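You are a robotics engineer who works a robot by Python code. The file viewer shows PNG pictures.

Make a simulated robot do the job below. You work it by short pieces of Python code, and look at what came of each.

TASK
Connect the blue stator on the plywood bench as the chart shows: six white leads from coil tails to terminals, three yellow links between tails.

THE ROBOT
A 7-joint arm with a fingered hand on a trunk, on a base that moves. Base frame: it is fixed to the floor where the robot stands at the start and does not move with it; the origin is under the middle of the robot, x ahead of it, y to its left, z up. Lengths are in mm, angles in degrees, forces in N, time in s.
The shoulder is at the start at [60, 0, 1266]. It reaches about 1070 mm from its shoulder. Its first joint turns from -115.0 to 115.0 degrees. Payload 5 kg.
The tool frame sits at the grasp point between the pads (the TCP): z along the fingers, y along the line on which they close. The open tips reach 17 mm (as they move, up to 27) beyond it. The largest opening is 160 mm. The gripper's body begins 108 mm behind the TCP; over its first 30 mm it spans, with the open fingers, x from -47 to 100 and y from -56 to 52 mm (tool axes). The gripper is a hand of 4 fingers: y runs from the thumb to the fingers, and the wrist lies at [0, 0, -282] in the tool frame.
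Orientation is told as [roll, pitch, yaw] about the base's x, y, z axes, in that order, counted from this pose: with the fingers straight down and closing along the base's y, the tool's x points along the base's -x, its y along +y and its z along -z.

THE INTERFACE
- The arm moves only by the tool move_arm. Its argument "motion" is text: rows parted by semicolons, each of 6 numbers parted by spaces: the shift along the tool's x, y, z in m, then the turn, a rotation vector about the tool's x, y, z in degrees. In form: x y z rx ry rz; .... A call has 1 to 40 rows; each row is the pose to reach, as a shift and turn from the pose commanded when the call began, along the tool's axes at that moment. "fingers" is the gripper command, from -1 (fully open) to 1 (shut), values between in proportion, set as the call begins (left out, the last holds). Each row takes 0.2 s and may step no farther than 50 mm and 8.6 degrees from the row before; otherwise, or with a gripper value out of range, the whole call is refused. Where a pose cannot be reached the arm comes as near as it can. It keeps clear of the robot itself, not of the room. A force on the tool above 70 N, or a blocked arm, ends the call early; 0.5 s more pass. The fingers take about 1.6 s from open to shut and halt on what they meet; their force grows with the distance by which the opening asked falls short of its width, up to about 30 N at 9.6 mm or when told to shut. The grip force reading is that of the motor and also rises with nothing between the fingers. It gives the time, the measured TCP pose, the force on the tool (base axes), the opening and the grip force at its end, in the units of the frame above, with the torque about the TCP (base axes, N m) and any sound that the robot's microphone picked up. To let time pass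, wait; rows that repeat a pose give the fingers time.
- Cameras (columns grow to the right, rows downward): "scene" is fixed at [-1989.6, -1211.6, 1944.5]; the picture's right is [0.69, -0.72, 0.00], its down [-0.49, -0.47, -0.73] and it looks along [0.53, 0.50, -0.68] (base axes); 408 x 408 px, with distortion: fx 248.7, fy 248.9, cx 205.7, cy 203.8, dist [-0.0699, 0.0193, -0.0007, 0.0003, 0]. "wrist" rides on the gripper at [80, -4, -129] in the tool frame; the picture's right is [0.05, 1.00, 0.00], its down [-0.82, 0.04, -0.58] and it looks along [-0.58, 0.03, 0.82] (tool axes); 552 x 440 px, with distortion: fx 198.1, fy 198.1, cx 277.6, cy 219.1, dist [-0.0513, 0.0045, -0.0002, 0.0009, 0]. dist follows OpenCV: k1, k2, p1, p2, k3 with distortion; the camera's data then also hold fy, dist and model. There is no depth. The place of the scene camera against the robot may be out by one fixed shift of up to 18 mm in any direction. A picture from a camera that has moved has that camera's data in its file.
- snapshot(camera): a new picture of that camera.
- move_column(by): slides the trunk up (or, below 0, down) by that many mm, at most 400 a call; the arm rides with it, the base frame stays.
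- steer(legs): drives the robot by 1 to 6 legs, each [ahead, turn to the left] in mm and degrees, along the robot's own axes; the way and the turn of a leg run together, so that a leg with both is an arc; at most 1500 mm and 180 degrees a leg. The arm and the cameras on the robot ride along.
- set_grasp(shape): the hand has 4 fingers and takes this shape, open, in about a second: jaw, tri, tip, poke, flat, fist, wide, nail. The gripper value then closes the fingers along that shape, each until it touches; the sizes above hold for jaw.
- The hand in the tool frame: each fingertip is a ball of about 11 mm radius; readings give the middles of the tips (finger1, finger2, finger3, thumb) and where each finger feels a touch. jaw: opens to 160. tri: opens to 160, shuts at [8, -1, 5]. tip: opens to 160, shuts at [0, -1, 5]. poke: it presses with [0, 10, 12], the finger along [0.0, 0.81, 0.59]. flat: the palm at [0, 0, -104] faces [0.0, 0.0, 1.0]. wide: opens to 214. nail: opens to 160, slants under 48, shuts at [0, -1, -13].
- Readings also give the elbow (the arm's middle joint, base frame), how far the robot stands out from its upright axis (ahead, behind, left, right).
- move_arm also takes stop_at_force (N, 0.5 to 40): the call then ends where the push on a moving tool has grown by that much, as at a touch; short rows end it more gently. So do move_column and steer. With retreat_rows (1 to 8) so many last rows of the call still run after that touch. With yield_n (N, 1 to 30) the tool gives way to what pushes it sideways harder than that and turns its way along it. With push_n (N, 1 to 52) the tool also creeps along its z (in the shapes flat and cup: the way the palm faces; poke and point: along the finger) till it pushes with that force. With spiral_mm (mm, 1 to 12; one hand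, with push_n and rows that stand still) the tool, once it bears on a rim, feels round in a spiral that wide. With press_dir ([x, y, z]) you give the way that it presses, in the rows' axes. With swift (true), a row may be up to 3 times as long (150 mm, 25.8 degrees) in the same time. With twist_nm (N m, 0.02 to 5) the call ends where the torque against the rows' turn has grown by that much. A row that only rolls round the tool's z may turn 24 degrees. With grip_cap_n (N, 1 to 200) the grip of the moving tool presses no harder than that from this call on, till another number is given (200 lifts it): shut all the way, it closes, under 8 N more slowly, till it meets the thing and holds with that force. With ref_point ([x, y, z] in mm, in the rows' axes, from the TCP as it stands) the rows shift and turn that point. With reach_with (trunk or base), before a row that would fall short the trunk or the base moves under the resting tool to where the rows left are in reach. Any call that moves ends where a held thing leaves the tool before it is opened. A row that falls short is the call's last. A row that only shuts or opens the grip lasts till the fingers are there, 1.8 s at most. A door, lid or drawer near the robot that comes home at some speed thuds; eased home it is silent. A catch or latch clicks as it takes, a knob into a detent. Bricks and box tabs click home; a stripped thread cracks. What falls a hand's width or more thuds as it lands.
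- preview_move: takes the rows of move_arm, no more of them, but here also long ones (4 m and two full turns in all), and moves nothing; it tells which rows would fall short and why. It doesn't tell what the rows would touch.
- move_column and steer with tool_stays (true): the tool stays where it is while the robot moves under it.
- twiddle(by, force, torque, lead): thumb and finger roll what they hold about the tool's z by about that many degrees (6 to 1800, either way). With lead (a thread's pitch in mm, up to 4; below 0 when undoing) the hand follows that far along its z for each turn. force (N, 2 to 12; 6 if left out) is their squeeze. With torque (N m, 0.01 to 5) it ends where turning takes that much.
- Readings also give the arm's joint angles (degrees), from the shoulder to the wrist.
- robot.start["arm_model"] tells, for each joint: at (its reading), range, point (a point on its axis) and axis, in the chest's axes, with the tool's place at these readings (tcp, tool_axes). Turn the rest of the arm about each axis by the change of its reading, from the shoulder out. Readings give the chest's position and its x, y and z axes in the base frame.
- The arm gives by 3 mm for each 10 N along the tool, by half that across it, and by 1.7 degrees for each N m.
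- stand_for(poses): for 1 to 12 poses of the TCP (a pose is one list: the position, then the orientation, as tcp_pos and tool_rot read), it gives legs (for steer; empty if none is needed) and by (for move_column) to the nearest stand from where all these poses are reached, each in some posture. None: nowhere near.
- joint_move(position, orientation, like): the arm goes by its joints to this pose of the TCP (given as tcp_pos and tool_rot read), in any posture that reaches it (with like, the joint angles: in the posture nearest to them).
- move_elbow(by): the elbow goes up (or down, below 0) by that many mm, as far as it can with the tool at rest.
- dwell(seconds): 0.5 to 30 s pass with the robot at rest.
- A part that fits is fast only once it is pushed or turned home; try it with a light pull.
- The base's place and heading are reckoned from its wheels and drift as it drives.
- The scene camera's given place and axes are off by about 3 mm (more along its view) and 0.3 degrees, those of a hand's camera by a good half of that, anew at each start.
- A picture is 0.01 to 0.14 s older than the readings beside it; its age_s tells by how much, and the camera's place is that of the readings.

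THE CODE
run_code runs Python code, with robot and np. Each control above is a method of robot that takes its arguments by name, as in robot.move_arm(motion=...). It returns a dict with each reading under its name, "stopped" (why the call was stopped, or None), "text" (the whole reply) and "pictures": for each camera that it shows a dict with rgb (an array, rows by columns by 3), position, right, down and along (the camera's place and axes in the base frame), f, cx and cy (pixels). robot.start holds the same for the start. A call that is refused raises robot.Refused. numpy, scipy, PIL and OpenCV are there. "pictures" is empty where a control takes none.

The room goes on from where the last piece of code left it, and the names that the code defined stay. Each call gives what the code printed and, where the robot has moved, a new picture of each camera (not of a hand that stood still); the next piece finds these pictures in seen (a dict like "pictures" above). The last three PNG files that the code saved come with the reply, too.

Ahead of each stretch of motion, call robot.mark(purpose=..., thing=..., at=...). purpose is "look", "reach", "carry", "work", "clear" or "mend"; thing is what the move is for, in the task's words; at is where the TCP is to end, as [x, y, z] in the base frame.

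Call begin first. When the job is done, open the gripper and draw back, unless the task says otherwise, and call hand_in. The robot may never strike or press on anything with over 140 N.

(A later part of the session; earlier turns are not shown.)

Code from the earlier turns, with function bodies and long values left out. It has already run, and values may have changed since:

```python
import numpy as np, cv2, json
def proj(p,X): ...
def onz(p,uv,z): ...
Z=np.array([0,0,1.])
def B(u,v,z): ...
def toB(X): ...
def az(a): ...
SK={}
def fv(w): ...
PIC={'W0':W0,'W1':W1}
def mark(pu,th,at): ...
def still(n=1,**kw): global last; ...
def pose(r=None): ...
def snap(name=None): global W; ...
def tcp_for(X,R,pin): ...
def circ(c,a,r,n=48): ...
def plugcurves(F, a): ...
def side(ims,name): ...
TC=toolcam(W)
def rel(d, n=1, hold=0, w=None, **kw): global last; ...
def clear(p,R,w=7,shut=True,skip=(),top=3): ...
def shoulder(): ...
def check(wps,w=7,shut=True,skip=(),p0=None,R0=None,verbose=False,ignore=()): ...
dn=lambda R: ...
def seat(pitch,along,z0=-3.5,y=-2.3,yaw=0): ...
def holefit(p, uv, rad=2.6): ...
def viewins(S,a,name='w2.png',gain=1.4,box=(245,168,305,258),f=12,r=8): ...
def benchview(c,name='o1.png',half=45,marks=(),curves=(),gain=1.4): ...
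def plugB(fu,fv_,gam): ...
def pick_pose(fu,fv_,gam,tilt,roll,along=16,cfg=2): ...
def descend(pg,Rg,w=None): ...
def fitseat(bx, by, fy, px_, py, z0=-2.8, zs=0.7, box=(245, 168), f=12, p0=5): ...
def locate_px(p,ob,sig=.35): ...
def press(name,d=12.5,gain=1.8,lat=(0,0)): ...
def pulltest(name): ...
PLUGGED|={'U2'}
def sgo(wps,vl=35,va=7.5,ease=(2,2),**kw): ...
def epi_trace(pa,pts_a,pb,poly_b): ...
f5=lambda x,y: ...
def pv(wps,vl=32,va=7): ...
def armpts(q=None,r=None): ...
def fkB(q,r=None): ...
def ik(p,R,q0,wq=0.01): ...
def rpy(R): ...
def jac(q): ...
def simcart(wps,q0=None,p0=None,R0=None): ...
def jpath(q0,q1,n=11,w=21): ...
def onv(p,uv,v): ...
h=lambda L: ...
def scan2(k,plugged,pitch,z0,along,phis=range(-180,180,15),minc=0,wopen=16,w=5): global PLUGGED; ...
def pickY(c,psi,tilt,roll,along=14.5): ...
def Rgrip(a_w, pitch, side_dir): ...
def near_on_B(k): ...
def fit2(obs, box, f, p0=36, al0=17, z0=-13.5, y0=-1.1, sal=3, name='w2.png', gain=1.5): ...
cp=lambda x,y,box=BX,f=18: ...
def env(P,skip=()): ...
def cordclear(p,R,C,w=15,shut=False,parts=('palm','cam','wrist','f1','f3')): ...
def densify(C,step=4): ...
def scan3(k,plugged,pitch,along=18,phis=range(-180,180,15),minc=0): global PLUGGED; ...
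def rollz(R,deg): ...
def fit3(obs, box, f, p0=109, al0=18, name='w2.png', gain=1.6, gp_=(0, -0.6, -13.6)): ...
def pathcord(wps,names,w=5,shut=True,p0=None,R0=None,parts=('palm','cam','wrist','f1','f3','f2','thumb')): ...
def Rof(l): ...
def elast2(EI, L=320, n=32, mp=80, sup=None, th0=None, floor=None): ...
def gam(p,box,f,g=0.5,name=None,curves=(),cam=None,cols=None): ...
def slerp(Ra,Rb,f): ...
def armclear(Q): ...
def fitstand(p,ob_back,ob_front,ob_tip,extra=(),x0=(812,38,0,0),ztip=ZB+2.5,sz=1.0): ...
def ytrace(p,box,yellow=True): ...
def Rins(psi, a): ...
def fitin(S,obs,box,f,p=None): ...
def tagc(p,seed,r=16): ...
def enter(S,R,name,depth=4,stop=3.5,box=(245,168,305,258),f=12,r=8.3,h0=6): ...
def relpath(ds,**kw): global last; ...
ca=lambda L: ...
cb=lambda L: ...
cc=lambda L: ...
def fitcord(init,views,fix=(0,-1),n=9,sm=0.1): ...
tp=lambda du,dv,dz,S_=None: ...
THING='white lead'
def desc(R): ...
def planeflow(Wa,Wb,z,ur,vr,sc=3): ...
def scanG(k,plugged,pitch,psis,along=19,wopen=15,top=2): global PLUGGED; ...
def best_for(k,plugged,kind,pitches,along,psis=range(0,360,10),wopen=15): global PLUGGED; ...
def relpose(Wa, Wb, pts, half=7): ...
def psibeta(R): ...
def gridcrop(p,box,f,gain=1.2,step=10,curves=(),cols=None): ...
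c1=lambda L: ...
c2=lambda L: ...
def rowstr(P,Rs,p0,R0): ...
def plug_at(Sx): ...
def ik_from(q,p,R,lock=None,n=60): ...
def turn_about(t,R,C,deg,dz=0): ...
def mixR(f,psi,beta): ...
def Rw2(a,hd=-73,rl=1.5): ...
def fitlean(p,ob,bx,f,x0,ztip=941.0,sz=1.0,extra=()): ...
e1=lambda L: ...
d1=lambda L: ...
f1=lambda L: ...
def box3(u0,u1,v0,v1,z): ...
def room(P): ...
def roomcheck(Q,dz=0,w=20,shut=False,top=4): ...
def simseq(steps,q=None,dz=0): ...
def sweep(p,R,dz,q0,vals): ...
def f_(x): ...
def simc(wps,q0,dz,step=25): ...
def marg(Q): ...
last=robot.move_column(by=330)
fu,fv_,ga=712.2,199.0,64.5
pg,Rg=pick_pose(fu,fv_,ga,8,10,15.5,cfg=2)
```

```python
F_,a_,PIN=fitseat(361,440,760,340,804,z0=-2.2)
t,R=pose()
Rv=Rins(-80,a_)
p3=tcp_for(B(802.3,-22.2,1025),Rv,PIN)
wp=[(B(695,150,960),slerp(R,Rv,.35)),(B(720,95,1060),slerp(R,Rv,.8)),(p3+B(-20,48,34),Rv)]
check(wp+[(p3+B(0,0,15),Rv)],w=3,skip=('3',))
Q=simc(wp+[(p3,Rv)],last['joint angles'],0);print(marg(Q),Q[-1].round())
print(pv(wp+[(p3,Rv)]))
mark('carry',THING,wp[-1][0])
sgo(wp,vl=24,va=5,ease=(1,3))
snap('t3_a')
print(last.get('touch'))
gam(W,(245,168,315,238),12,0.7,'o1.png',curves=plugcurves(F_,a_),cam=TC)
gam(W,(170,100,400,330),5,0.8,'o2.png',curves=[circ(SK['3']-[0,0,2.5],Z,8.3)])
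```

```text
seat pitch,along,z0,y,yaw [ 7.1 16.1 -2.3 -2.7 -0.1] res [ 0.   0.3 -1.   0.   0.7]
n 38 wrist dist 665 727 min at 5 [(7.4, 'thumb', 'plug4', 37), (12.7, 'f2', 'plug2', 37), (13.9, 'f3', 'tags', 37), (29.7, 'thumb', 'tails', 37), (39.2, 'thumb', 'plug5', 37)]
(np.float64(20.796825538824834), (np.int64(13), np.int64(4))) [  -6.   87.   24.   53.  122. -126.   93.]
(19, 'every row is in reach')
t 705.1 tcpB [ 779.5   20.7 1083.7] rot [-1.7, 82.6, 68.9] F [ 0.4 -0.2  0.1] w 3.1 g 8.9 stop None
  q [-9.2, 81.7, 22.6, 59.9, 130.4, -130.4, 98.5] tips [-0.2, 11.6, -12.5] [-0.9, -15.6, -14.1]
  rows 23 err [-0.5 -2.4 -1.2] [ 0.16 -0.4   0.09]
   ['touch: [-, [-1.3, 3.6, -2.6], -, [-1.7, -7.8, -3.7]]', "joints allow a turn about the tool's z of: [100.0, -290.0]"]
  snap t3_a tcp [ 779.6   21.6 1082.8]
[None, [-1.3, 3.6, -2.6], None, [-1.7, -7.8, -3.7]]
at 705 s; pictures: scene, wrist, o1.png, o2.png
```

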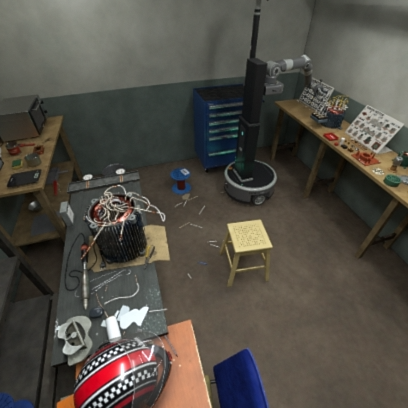

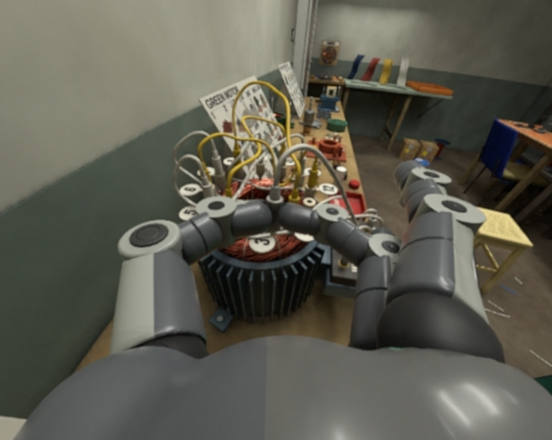

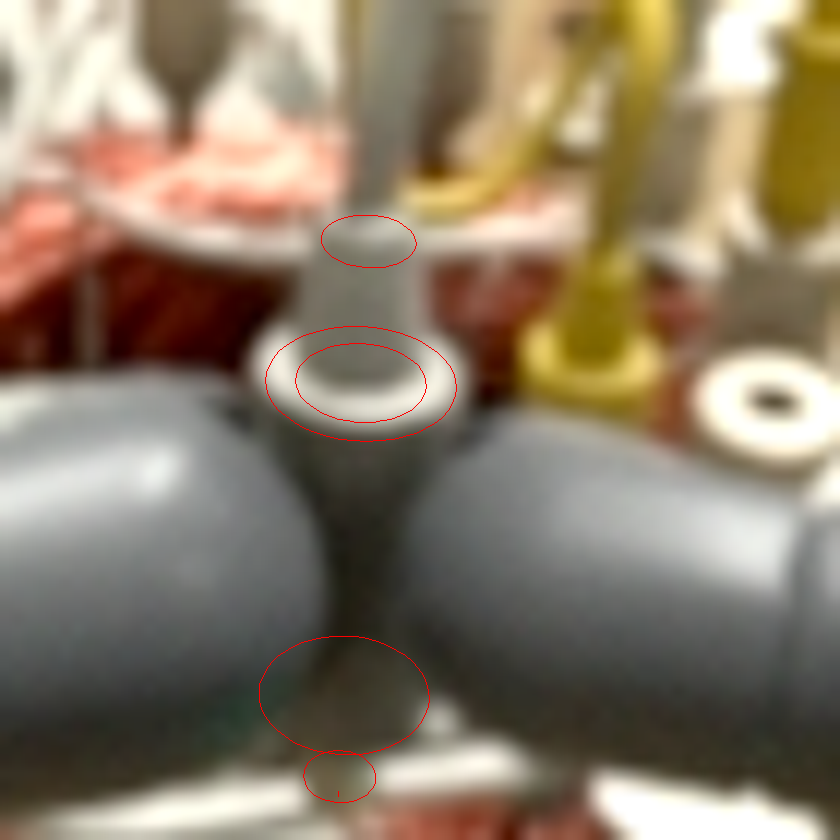

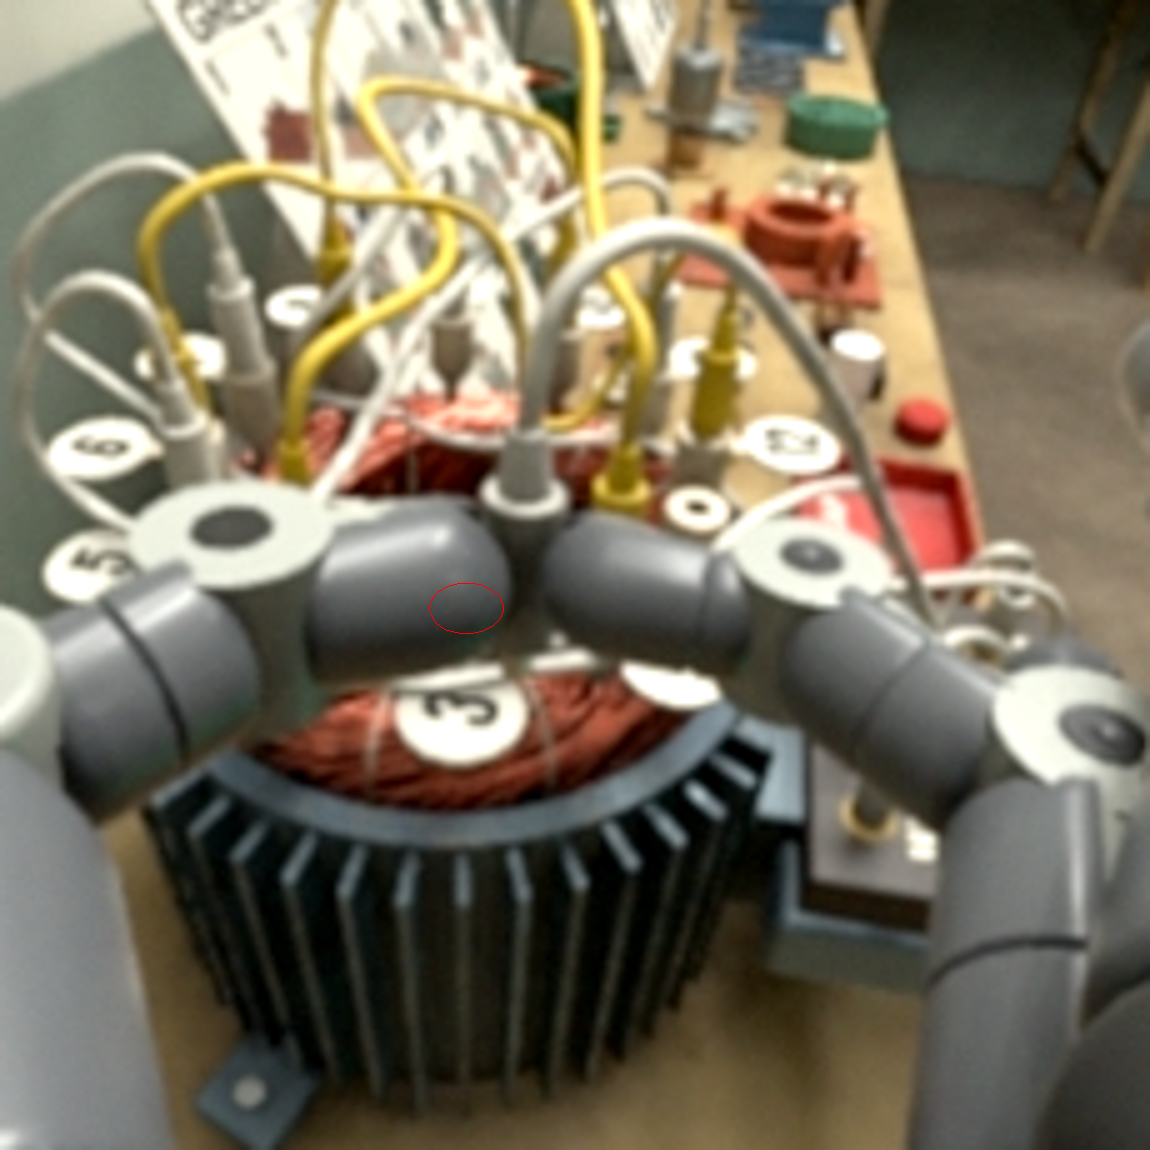

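```python
F_,a_,PIN=fitseat(358,428,760,340,812,z0=-1.9)
print(proj(W,SK['1']),holefit(W,np.array([309,201.2]),3))
LOC=locate_px(W,{'1':holefit(W,np.array([309,201.2]),3)})
t,R=pose()
Rv=Rins(-80,a_)
p3=tcp_for(B(802.3,-22.2,1025),Rv,PIN)
wp=[(p3+B(-6,16,29),Rv),(p3+B(0,1,21),Rv)]
check(wp,w=3,skip=('3',))
mark('carry',THING,wp[-1][0])
sgo(wp,vl=14,va=3,ease=(1,2))
snap('t3_b')
print(last.get('touch'))
side([viewins(B(802.3,-22.2,1025),a_,None,r=8.3,gain=1.2,box=(235,168,315,268),f=10),gam(W,(235,168,315,268),10,.7)],'w2.png')
```

```text
seat pitch,along,z0,y,yaw [ 4.5 16.  -2.  -2.9  0.2] res [ 0.   0.3 -0.8  0.   0.5]
[310.7213498  199.75054661] [308.99695596 200.9928468 ]
shift [ 1.7  1.  -1.3] [ 0.02 -0.03  0.02] res {'1': [0.1, -0.0]}
n 4 wrist dist 719 729 min at 0 [(10.1, 'thumb', 'plug4', 3), (15.0, 'f2', 'plug2', 3), (17.3, 'f3', 'tags', 3), (35.3, 'f2', 'tails', 3), (41.0, 'thumb', 'plug5', 3)]
t 706.7 tcpB [ 799.3  -24.5 1072.3] rot [2.3, 85.5, 72.8] F [-0.3 -0.6  0.7] w 3.1 g 9.0 stop None
  q [-6.1, 85.5, 22.1, 55.1, 124.0, -128.8, 94.7] tips [-0.2, 11.6, -12.5] [-0.9, -15.6, -14.1]
  rows 6 err [-0.5 -0.9  0.4] [0.09 0.41 0.01]
   ['touch: [-, [-0.3, 3.7, -3.2], -, [-1.2, -7.0, -4.0]]', "joints allow a turn about the tool's z of: [100.0, -280.0]"]
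  snap t3_b tcp [ 799.3  -23.9 1072.4]
[None, [-0.3, 3.7, -3.2], None, [-1.2, -7.0, -4.0]]
hole-pin (bench) [  0.6  -0.6 -21.5] tool [-21.4  -0.6   2.4] axis tilt [-0.006 -0.003 -1.   ]
at 707 s; pictures: scene, wrist, w2.png
```

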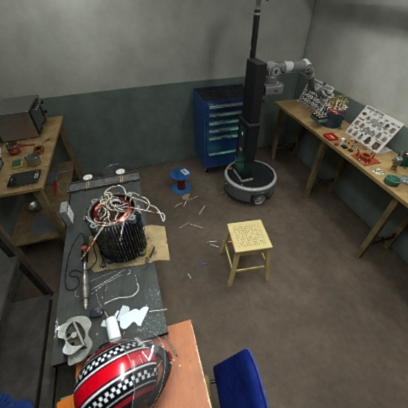

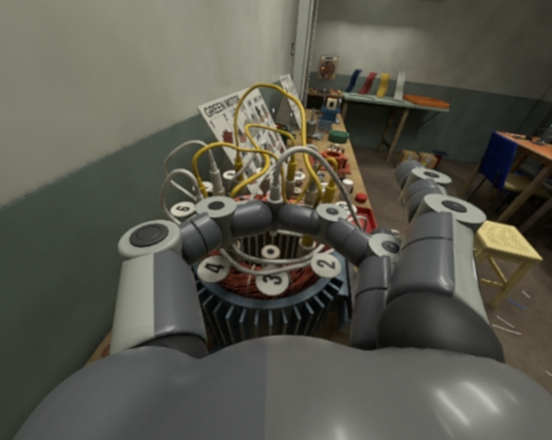

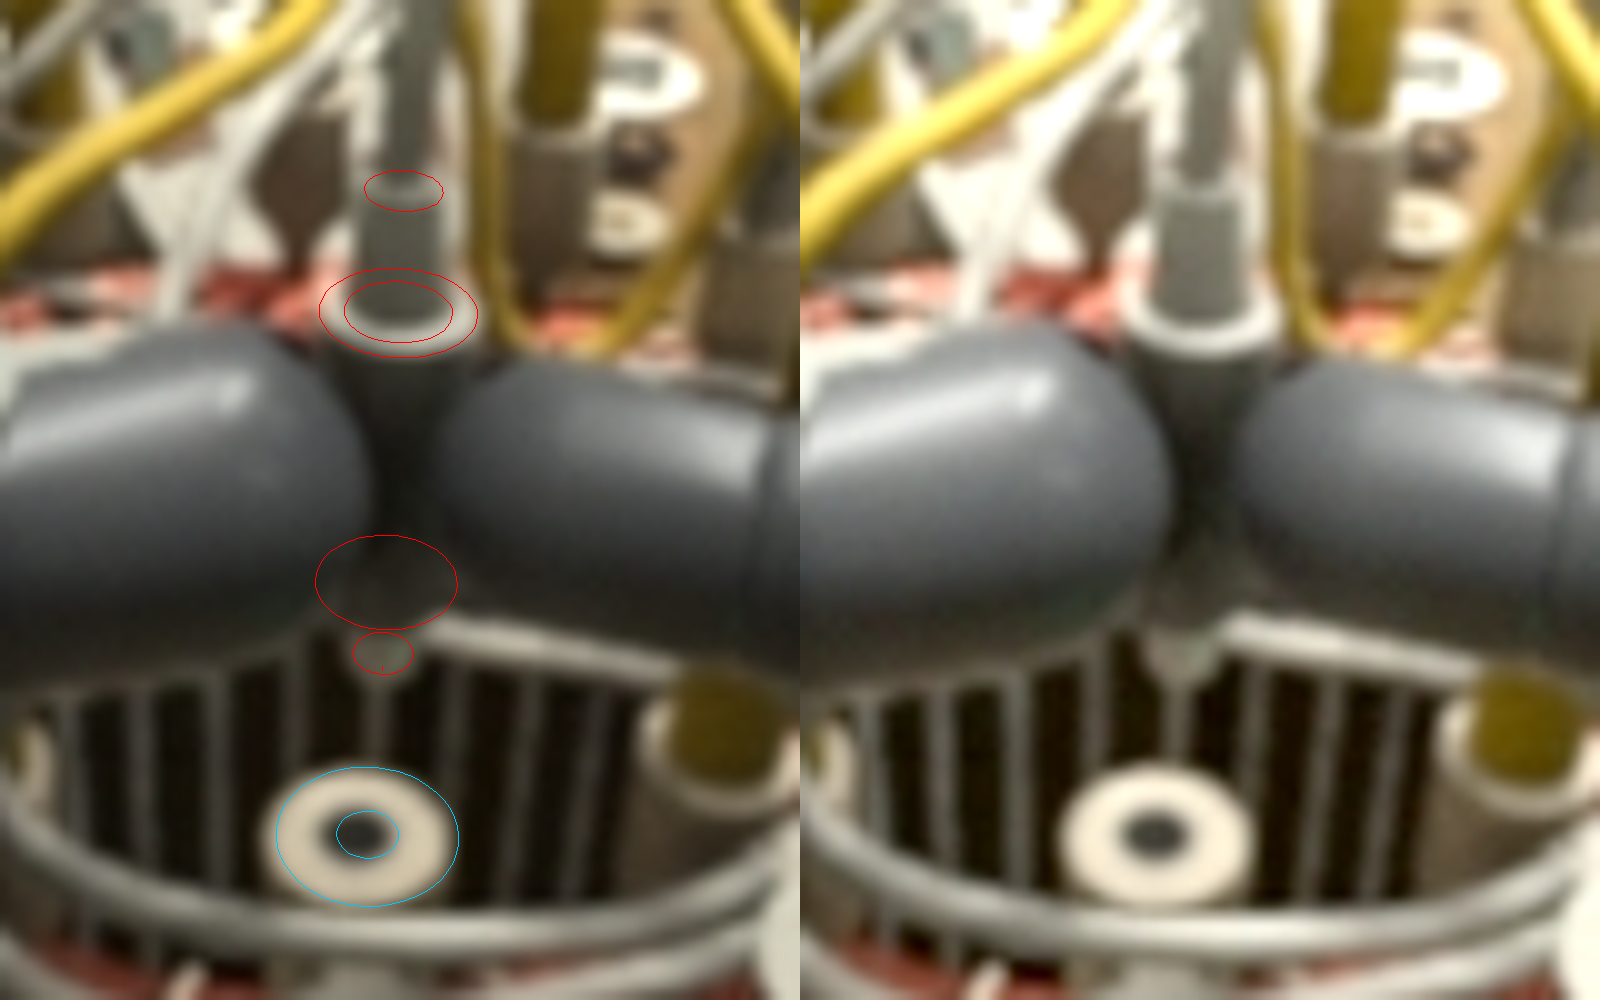

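```python
uv=holefit(W,np.array([270.1,251.1]),4);print(uv)
H3=onz(W,uv,1024.7) if True else None
print(toB(H3))
t,R=pose();d=H3-(t+R@PIN);print(toB(d))
mark('work',THING,t+d+[0,0,-10])
dxy=d*[1,1,0]
relpath([dxy*.6+[0,0,-5],dxy+[0,0,-11],dxy+[0,0,-15.5],dxy+[0,0,d[2]+3.8]],stop_at_force=4)
snap('t3_c')
print(last.get('touch'))
side([viewins(H3,a_,None,r=8.3,gain=1.2,box=(245,178,305,258),f=12),gam(W,(245,178,305,258),12,.7)],'w2.png')
```

```text
[270.08235337 251.13145042]
[ 803.35056762  -21.98943828 1024.7       ]
[  1.69471269  -0.39993095 -21.8011557 ]
t 707.9 tcpB [ 800.   -23.3 1054.8] rot [2.5, 85.4, 72.9] F [ 0.  -0.7 -0.6] w 3.1 g 8.5 stop None
  q [-6.8, 88.2, 21.7, 52.0, 123.3, -127.9, 93.9] tips [-0.2, 11.6, -12.5] [-0.9, -15.6, -14.1]
   ['touch: [-, [-1.9, 4.8, -3.0], -, [-1.3, -5.7, -4.1]]']
  snap t3_c tcp [ 799.6  -22.5 1054.4]
[None, [-1.9, 4.8, -3.0], None, [-1.3, -5.7, -4.1]]
hole-pin (bench) [ 1.5 -1.8 -3.8] tool [-3.6 -1.2  2.3] axis tilt [-0.008 -0.002 -1.   ]
at 708 s; pictures: scene, wrist, w2.png
```

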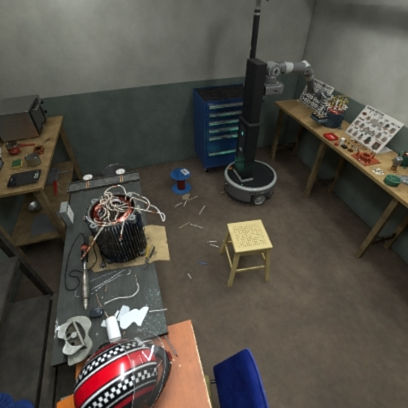

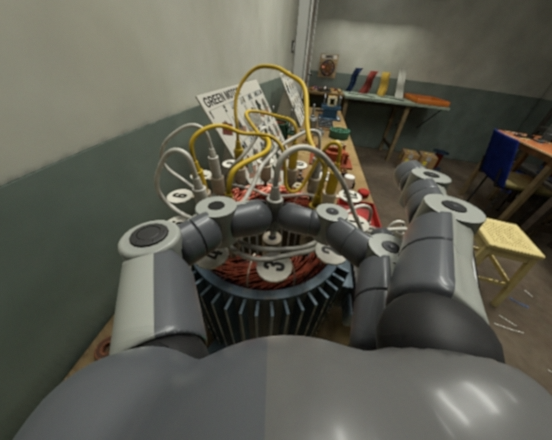

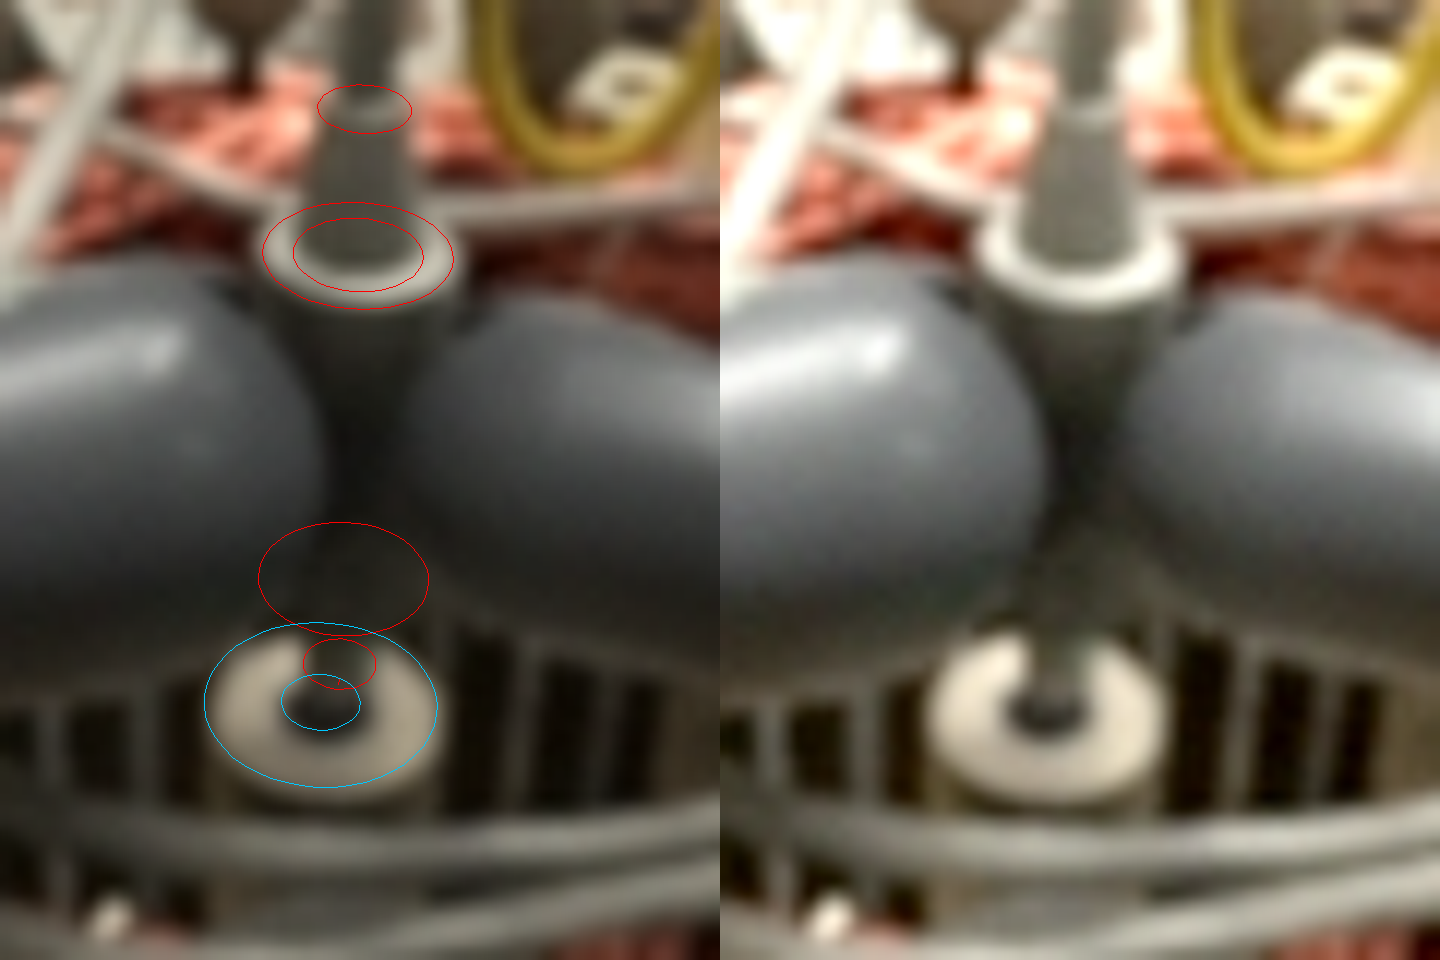

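```python
d=az(10)*0.9+az(-80)*1.3
relpath([d*.8+B(0,0,-1),d+B(0,0,-2.5),d+B(0,0,-4),d+B(0,0,-5.5),d+B(0,0,-7.3)],stop_at_force=3.5)
snap('t3_d2')
print(last.get('touch'),toB(np.array(last['contact_force'])).round(1))
side([viewins(H3,a_,None,r=8.6,gain=1.2,box=(245,178,305,258),f=12),gam(W,(245,178,305,258),12,.7)],'w2.png')
```

```text
t 709.4 tcpB [ 800.8  -26.  1050.3] rot [2.5, 85.3, 73.0] F [-0.7 -0.3 -0.3] w 2.9 g 9.3 stop stopped in row 5: the force on the tool changed by as much as was asked; the commanded pose now lies on the row's line, as far along as the tool got
  q [-6.8, 88.8, 21.6, 51.3, 122.8, -127.3, 93.4] tips [0.1, 11.2, -11.1] [-0.9, -15.6, -14.1]
   ['touch: [-, [-2.9, 4.1, -3.1], -, [-0.2, -6.4, -4.1]]', "stopped in row 5: the force on the tool changed by as much as was asked; the commanded pose now lies on the row's line, as far along as the tool got"]
  snap t3_d2 tcp [ 801.5  -25.4 1050.4]
[None, [-2.9, 4.1, -3.1], None, [-0.2, -6.4, -4.1]] [-0.7 -0.3 -0.3]
hole-pin (bench) [-0.4  1.1  0.2] tool [ 0.1  0.2 -1.1] axis tilt [-0.007 -0.001 -1.   ]
at 709 s; pictures: scene, wrist, w2.png
```

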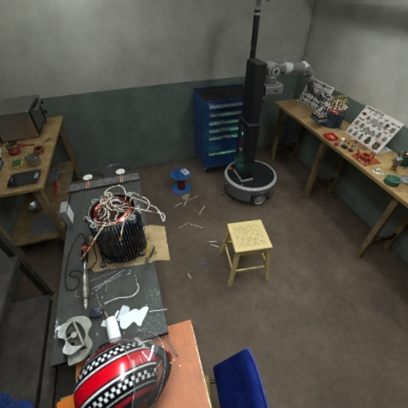

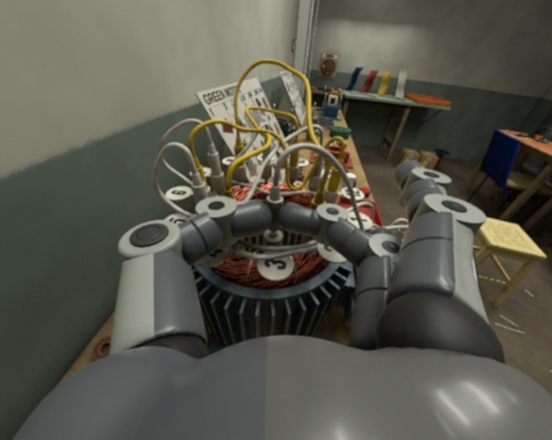

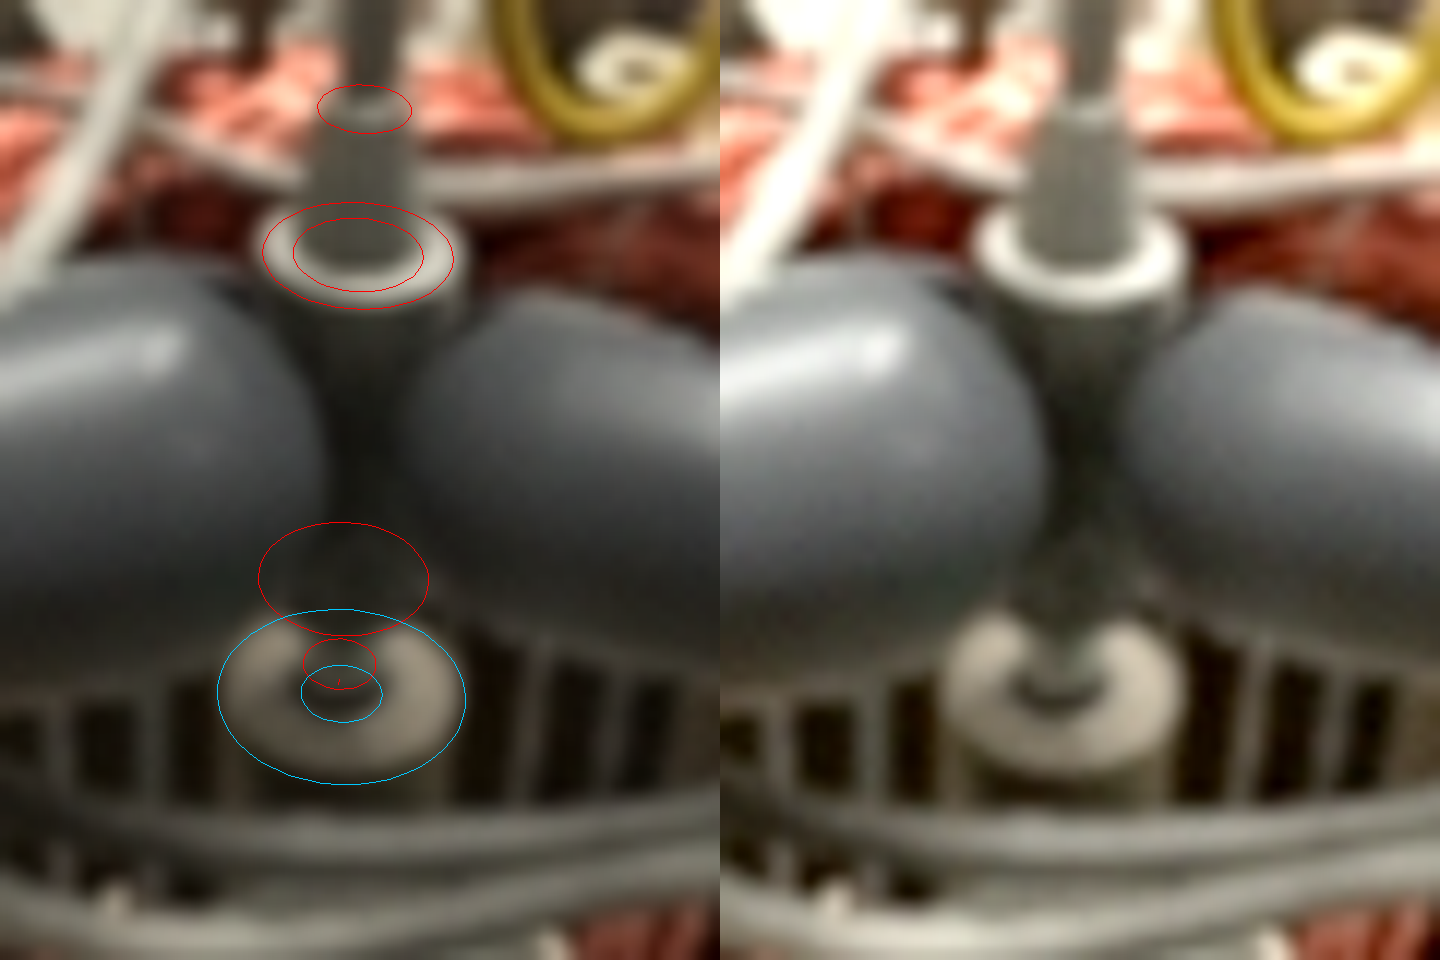

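```python
d=-az(-80)*1.1
relpath([d+B(0,0,-0.5),d+B(0,0,-1.7),d+B(0,0,-3),d+B(0,0,-4.2)],stop_at_force=4)
snap('t3_e')
print(last.get('touch'),toB(np.array(last['contact_force'])).round(1))
side([viewins(H3,a_,None,r=8.6,gain=1.2,box=(245,178,305,258),f=12),gam(W,(245,178,305,258),12,.7)],'w2.png')
```

```text
t 711.0 tcpB [ 802.6  -25.6 1047.9] rot [2.3, 85.5, 72.8] F [-0.5 -0.6 -1.1] w 3.1 g 8.6 stop stopped in row 4: the force on the tool changed by as much as was asked; the commanded pose now lies on the row's line, as far along as the tool got
  q [-7.0, 89.3, 21.5, 50.7, 122.8, -127.2, 93.3] tips [0.1, 11.2, -11.1] [-0.9, -15.6, -14.1]
   ['touch: [-, [-2.1, 3.8, -3.1], -, [-1.5, -7.0, -4.3]]', "stopped in row 4: the force on the tool changed by as much as was asked; the commanded pose now lies on the row's line, as far along as the tool got"]
  snap t3_e tcp [ 800.9  -24.8 1046.7]
[None, [-2.1, 3.8, -3.1], None, [-1.5, -7.0, -4.3]] [-0.5 -0.6 -1.1]
hole-pin (bench) [0.1 0.4 3.9] tool [ 3.9 -0.2 -0.7] axis tilt [-0.007 -0.003 -1.   ]
at 711 s; pictures: scene, wrist, w2.png
```

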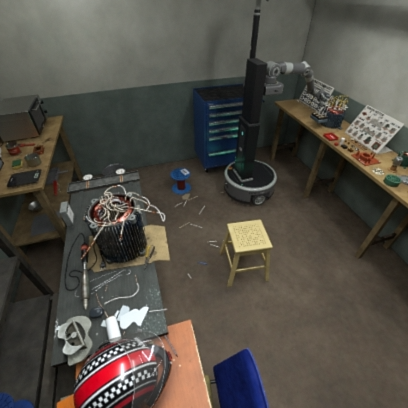

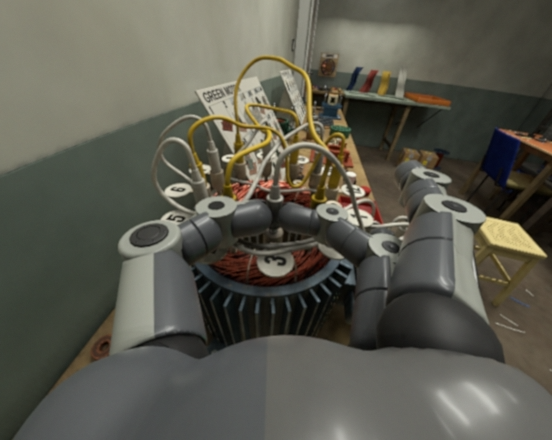

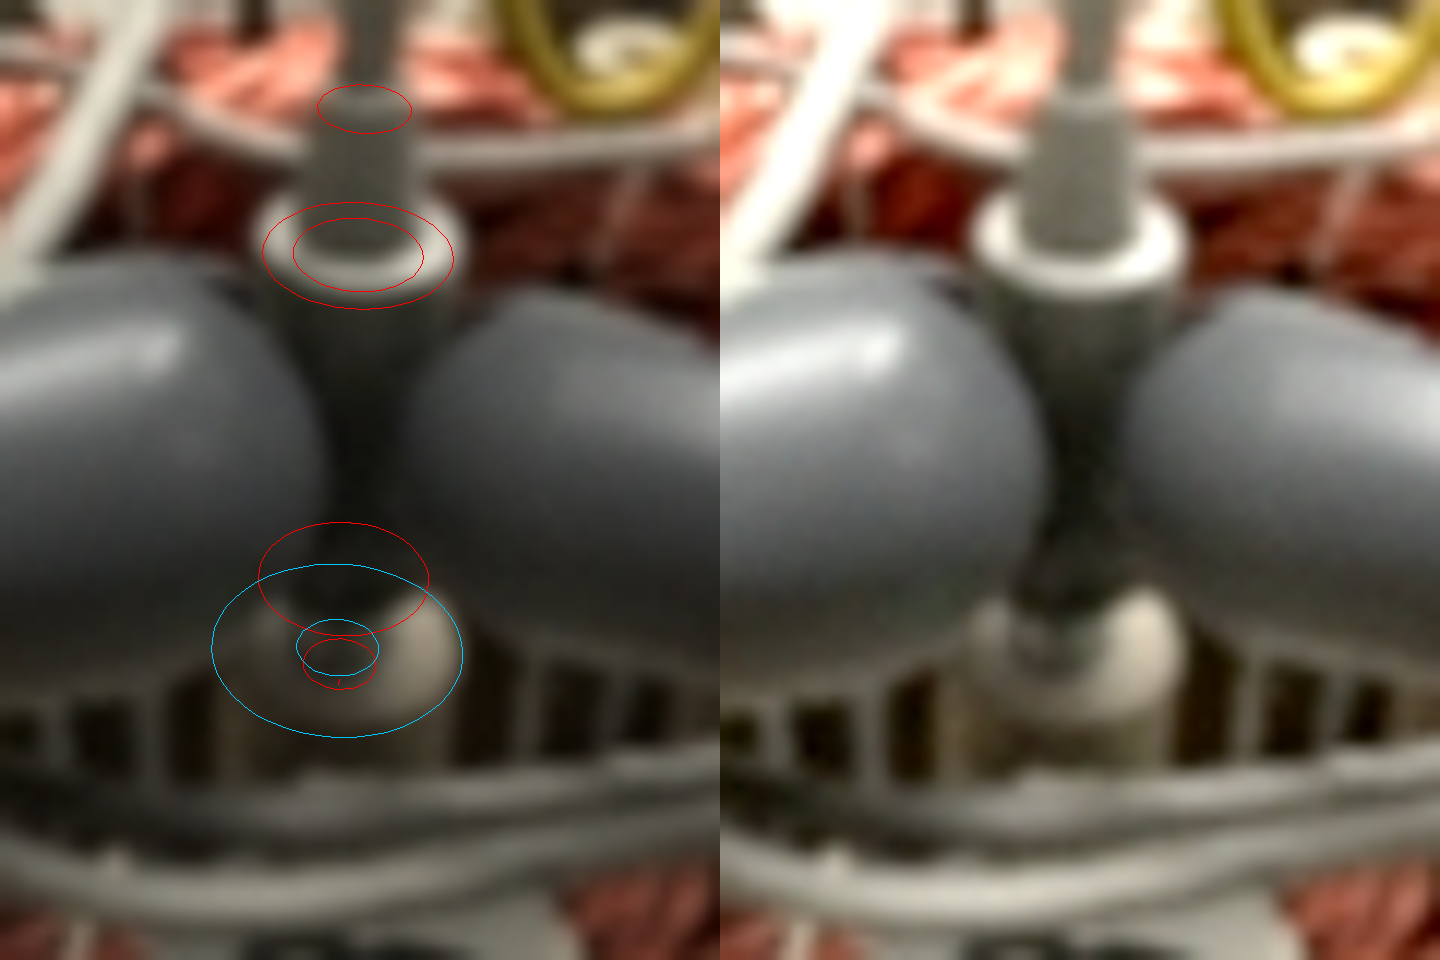

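```python
rel(B(0,0,-11.5)+az(-80)*0.6,7,hold=2,stop_at_force=17,fingers=1,grip_cap_n=24)
snap('t3_f')
print(toB(np.array(last.get('mean force',last['contact_force']))).round(1))
side([viewins(H3,a_,None,r=8.6,gain=1.2,box=(245,178,305,258),f=12),gam(W,(245,178,305,258),12,.6)],'w2.png')
```

```text
t 713.0 tcpB [ 800.8  -23.5 1040.4] rot [-2.1, 85.8, 68.5] F [-0.5  0.2  7.7] w 0.5 g 24.5 stop None
  q [-7.5, 90.6, 21.1, 49.1, 122.5, -127.0, 93.3] tips [0.1, 11.2, -11.1] [0.3, -16.1, -13.7]
   ['mean force: [-0.92, -0.6, 8.14]', 'touch: [-, [-2.1, 3.6, -1.6], -, [-1.4, -7.0, -2.0]]', 'heard: snap']
  snap t3_f tcp [ 799.9  -22.6 1039.3]
[-0.5 -1.   8.1]
hole-pin (bench) [ 1.  -1.6 11.3] tool [11.4 -0.7  0.9] axis tilt [-0.001 -0.008 -1.   ]
at 713 s; pictures: scene, wrist, w2.png
```

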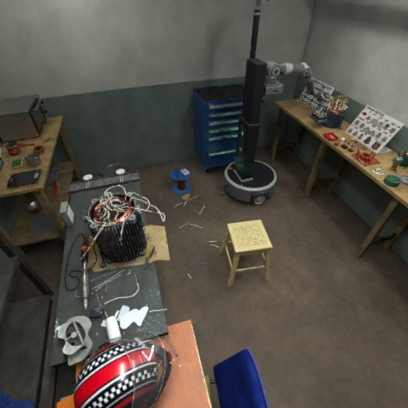

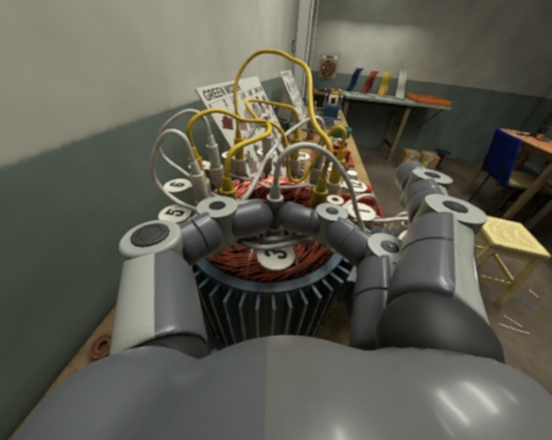

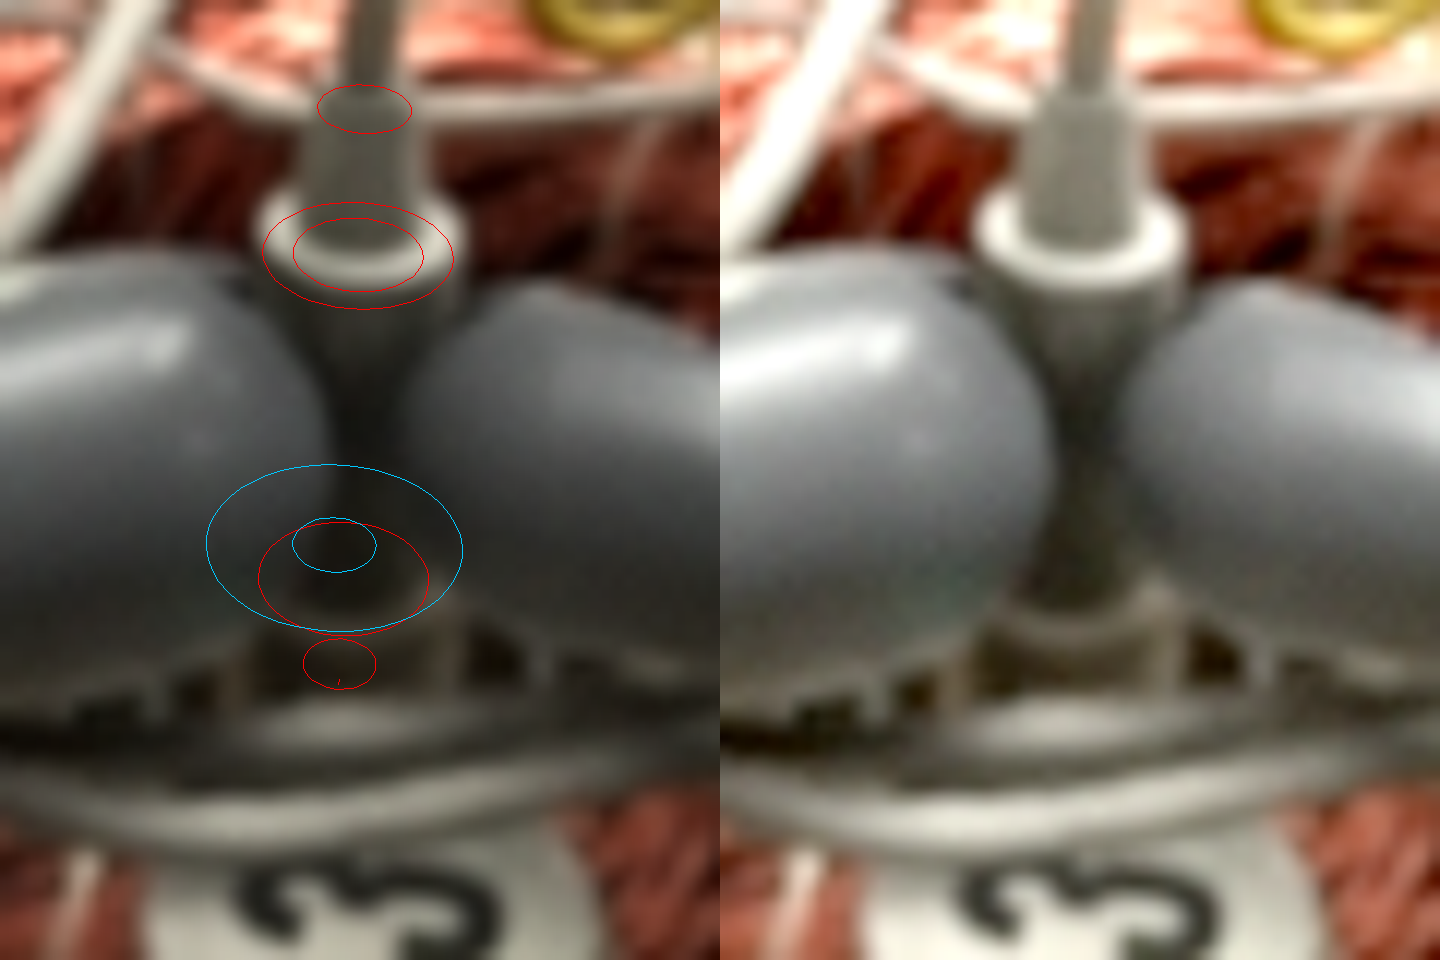

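```python
rel(B(0,0,4.4),2,hold=2)
snap('t3_g')
print(toB(np.array(last['mean force'])).round(1))
side([gam(PIC['t3_f'],(245,178,305,258),10,.55),gam(W,(245,178,305,258),10,.55)],'w2.png')
PLUGGED.add('3')
# plan for the last lead
for pitch in (2,8):
    F1,a1=seat(pitch,15.5,-1.5,-2.6)
    o=[]
    for hd in (-45,-35,-27,-20,-13,-5,5):
        Rv=Rins(hd,a1);p=tcp_for(SK['1'],Rv,F1);c=clear(p,Rv,w=2,top=2,skip=('1',))
        print('t1',pitch,hd,c,int(np.linalg.norm(p-282*Rv[:,2]-shoulder())))
    for hd in (0,-20,-40,-55,-70,-85,-100):
        Rv=Rins(hd,a1);p=tcp_for(SK['U1'],Rv,F1);c=clear(p,Rv,w=2,top=2,skip=('U1',))
        print('U1',pitch,hd,c,int(np.linalg.norm(p-282*Rv[:,2]-shoulder())))
```

```text
t 713.9 tcpB [ 800.8  -23.6 1040.4] rot [0.8, 85.6, 71.1] F [ 0.  -1.  -1.8] w 0.4 g 24.1 stop None
  q [-7.4, 90.2, 21.1, 49.6, 122.8, -126.9, 93.2] tips [0.1, 11.2, -11.1] [0.3, -16.1, -13.7]
   ['mean force: [-0.39, -0.7, -0.93]', 'touch: [-, [-1.9, 4.6, -1.8], -, [-3.2, -7.3, -2.1]]']
  snap t3_g tcp [ 800.1  -24.  1039.4]
[ 0.  -0.8 -0.9]
t1 2 -45 [(-9.5, 'thumb', 'plug2'), (3.2, 'thumb', 'tails')] 546
t1 2 -35 [(-3.1, 'thumb', 'plug2'), (4.6, 'thumb', 'tails')] 516
t1 2 -27 [(2.0, 'thumb', 'plug2'), (6.6, 'f2', 'tails')] 499
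t1 2 -20 [(6.4, 'thumb', 'plug2'), (6.6, 'f2', 'tails')] 489
t1 2 -13 [(-0.4, 'f3', 'tags'), (6.6, 'f2', 'tails')] 484
t1 2 -5 [(-5.0, 'f3', 'tags'), (3.6, 'f2', 'plug12')] 485
t1 2 5 [(-6.0, 'f3', 'tags'), (-2.6, 'f2', 'plug12')] 497
U1 2 0 [(-17.8, 'f3', 'board'), (-6.4, 'f3', 'box')] 476
U1 2 -20 [(-17.6, 'f3', 'board'), (-6.4, 'f3', 'box')] 476
U1 2 -40 [(5.1, 'thumb', 'board'), (8.0, 'f3', 'box')] 512
U1 2 -55 [(4.9, 'thumb', 'board'), (23.1, 'thumb', 'box')] 556
U1 2 -70 [(4.8, 'thumb', 'board'), (16.1, 'thumb', 'plugW2')] 610
U1 2 -85 [(3.9, 'thumb', 'board'), (6.0, 'thumb', 'plugW2')] 668
U1 2 -100 [(-4.3, 'thumb', 'plugW2'), (3.9, 'thumb', 'board')] 724
t1 8 -45 [(-9.7, 'thumb', 'plug2'), (5.1, 'thumb', 'tails')] 531
t1 8 -35 [(-3.3, 'thumb', 'plug2'), (6.4, 'thumb', 'tails')] 501
t1 8 -27 [(1.8, 'thumb', 'plug2'), (7.5, 'f2', 'tails')] 483
t1 8 -20 [(6.3, 'thumb', 'plug2'), (7.5, 'f2', 'tails')] 473
t1 8 -13 [(1.8, 'f3', 'tags'), (7.5, 'f2', 'tails')] 468
t1 8 -5 [(-4.6, 'f3', 'tags'), (3.5, 'f2', 'plug12')] 470
t1 8 5 [(-7.3, 'f3', 'tags'), (-2.7, 'f2', 'plug12')] 482
U1 8 0 [(-17.8, 'f3', 'board'), (-6.5, 'f3', 'box')] 454
U1 8 -20 [(-16.1, 'f3', 'board'), (-6.5, 'f3', 'box')] 453
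U1 8 -40 [(6.5, 'thumb', 'board'), (10.4, 'f3', 'box')] 491
U1 8 -55 [(6.4, 'thumb', 'board'), (24.8, 'thumb', 'box')] 537
U1 8 -70 [(6.3, 'thumb', 'board'), (15.9, 'thumb', 'plugW2')] 592
U1 8 -85 [(5.8, 'thumb', 'plugW2'), (5.9, 'thumb', 'board')] 650
U1 8 -100 [(-4.5, 'thumb', 'plugW2'), (5.9, 'thumb', 'board')] 708
at 714 s; pictures: scene, wrist, w2.png
```

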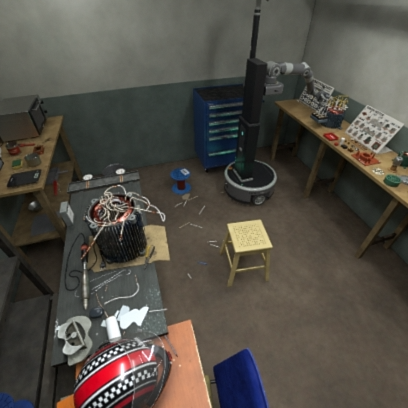

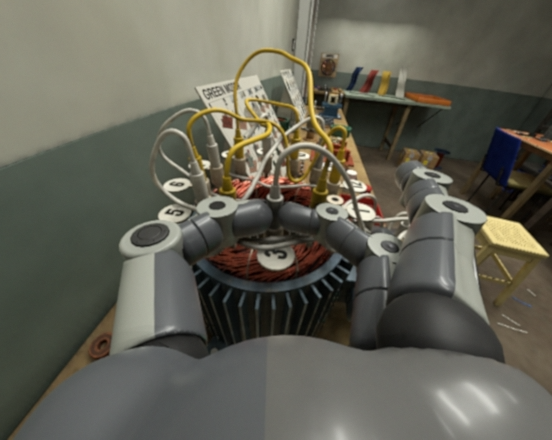

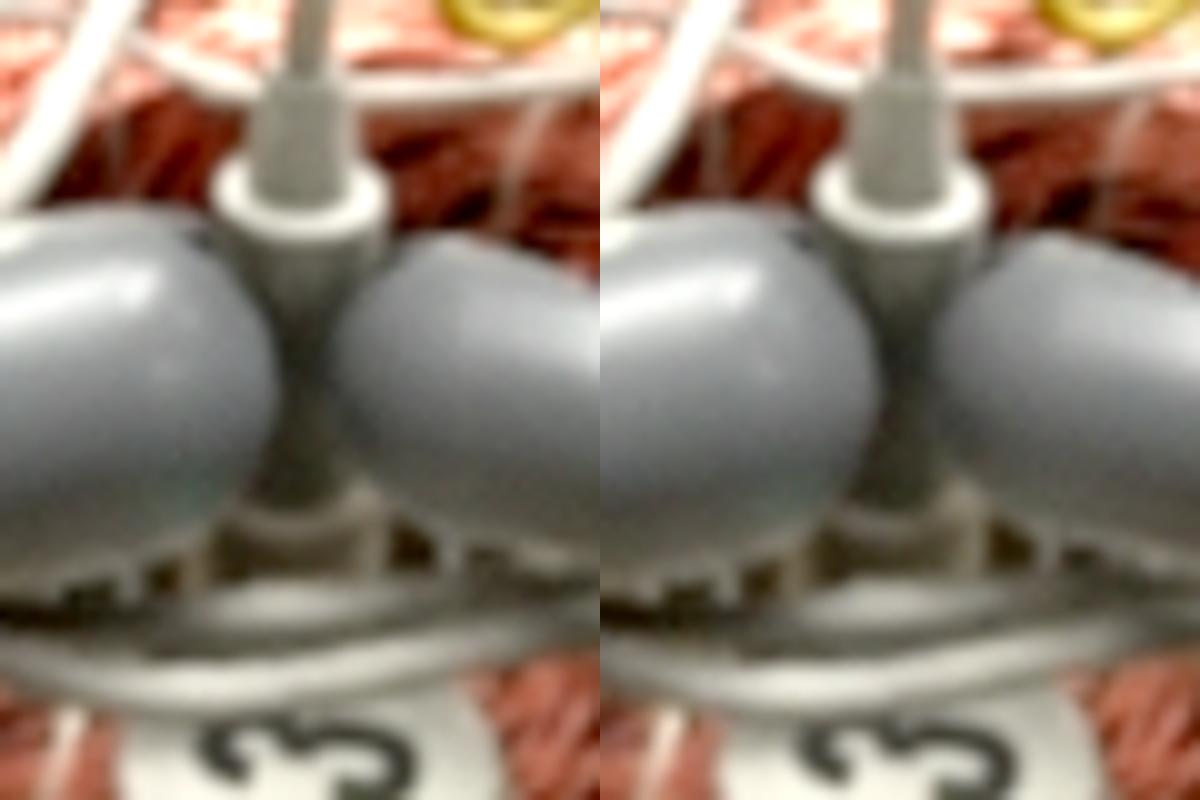

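```python
rel(B(0,0,1.5),1,hold=2)
snap('t3_g2')
fz=last['mean force'][2];print(fz)
if fz<-2.5:
    t,R=pose();b=-az(-80)
    mark('clear',THING,t+b*55+[0,0,10])
    relpath([B(0,0,-1.7)+b*.5,B(0,0,-1.7)+b*.5,B(0,0,-1.5)+b*1.5,b*5,b*12+B(0,0,1),b*24+B(0,0,4),b*40+B(0,0,7),b*55+B(0,0,10)],fingers=fv(10),stop_at_force=10)
    snap('t3_i')
    gam(W,(180,110,420,330),5,.8,'o1.png')
```

```text
t 714.6 tcpB [ 800.8  -23.6 1040.5] rot [1.4, 85.6, 71.8] F [-0.5  0.7 -6.3] w 0.4 g 23.9 stop None
  q [-7.4, 90.2, 21.1, 49.7, 122.8, -126.8, 93.2] tips [0.1, 11.2, -11.1] [0.3, -16.1, -13.7]
   ['mean force: [-0.33, -0.05, -5.82]', 'touch: [-, [-2.0, 4.6, -2.0], -, [-2.1, -6.3, -1.7]]']
  snap t3_g2 tcp [ 800.2  -24.  1039.4]
-5.82
t 717.9 tcpB [ 791.7   29.3 1053.4] rot [0.6, 85.6, 71.1] F [1.2 0.5 0.2] w 10.7 g 0.0 stop None
  q [-12.6, 90.1, 20.6, 47.3, 129.4, -131.4, 94.9] tips [-0.7, 15.3, -11.8] [0.6, -18.3, -14.1]
   []
  snap t3_i tcp [ 791.7   31.2 1052.3]
at 718 s; pictures: scene, wrist, o1.png
```

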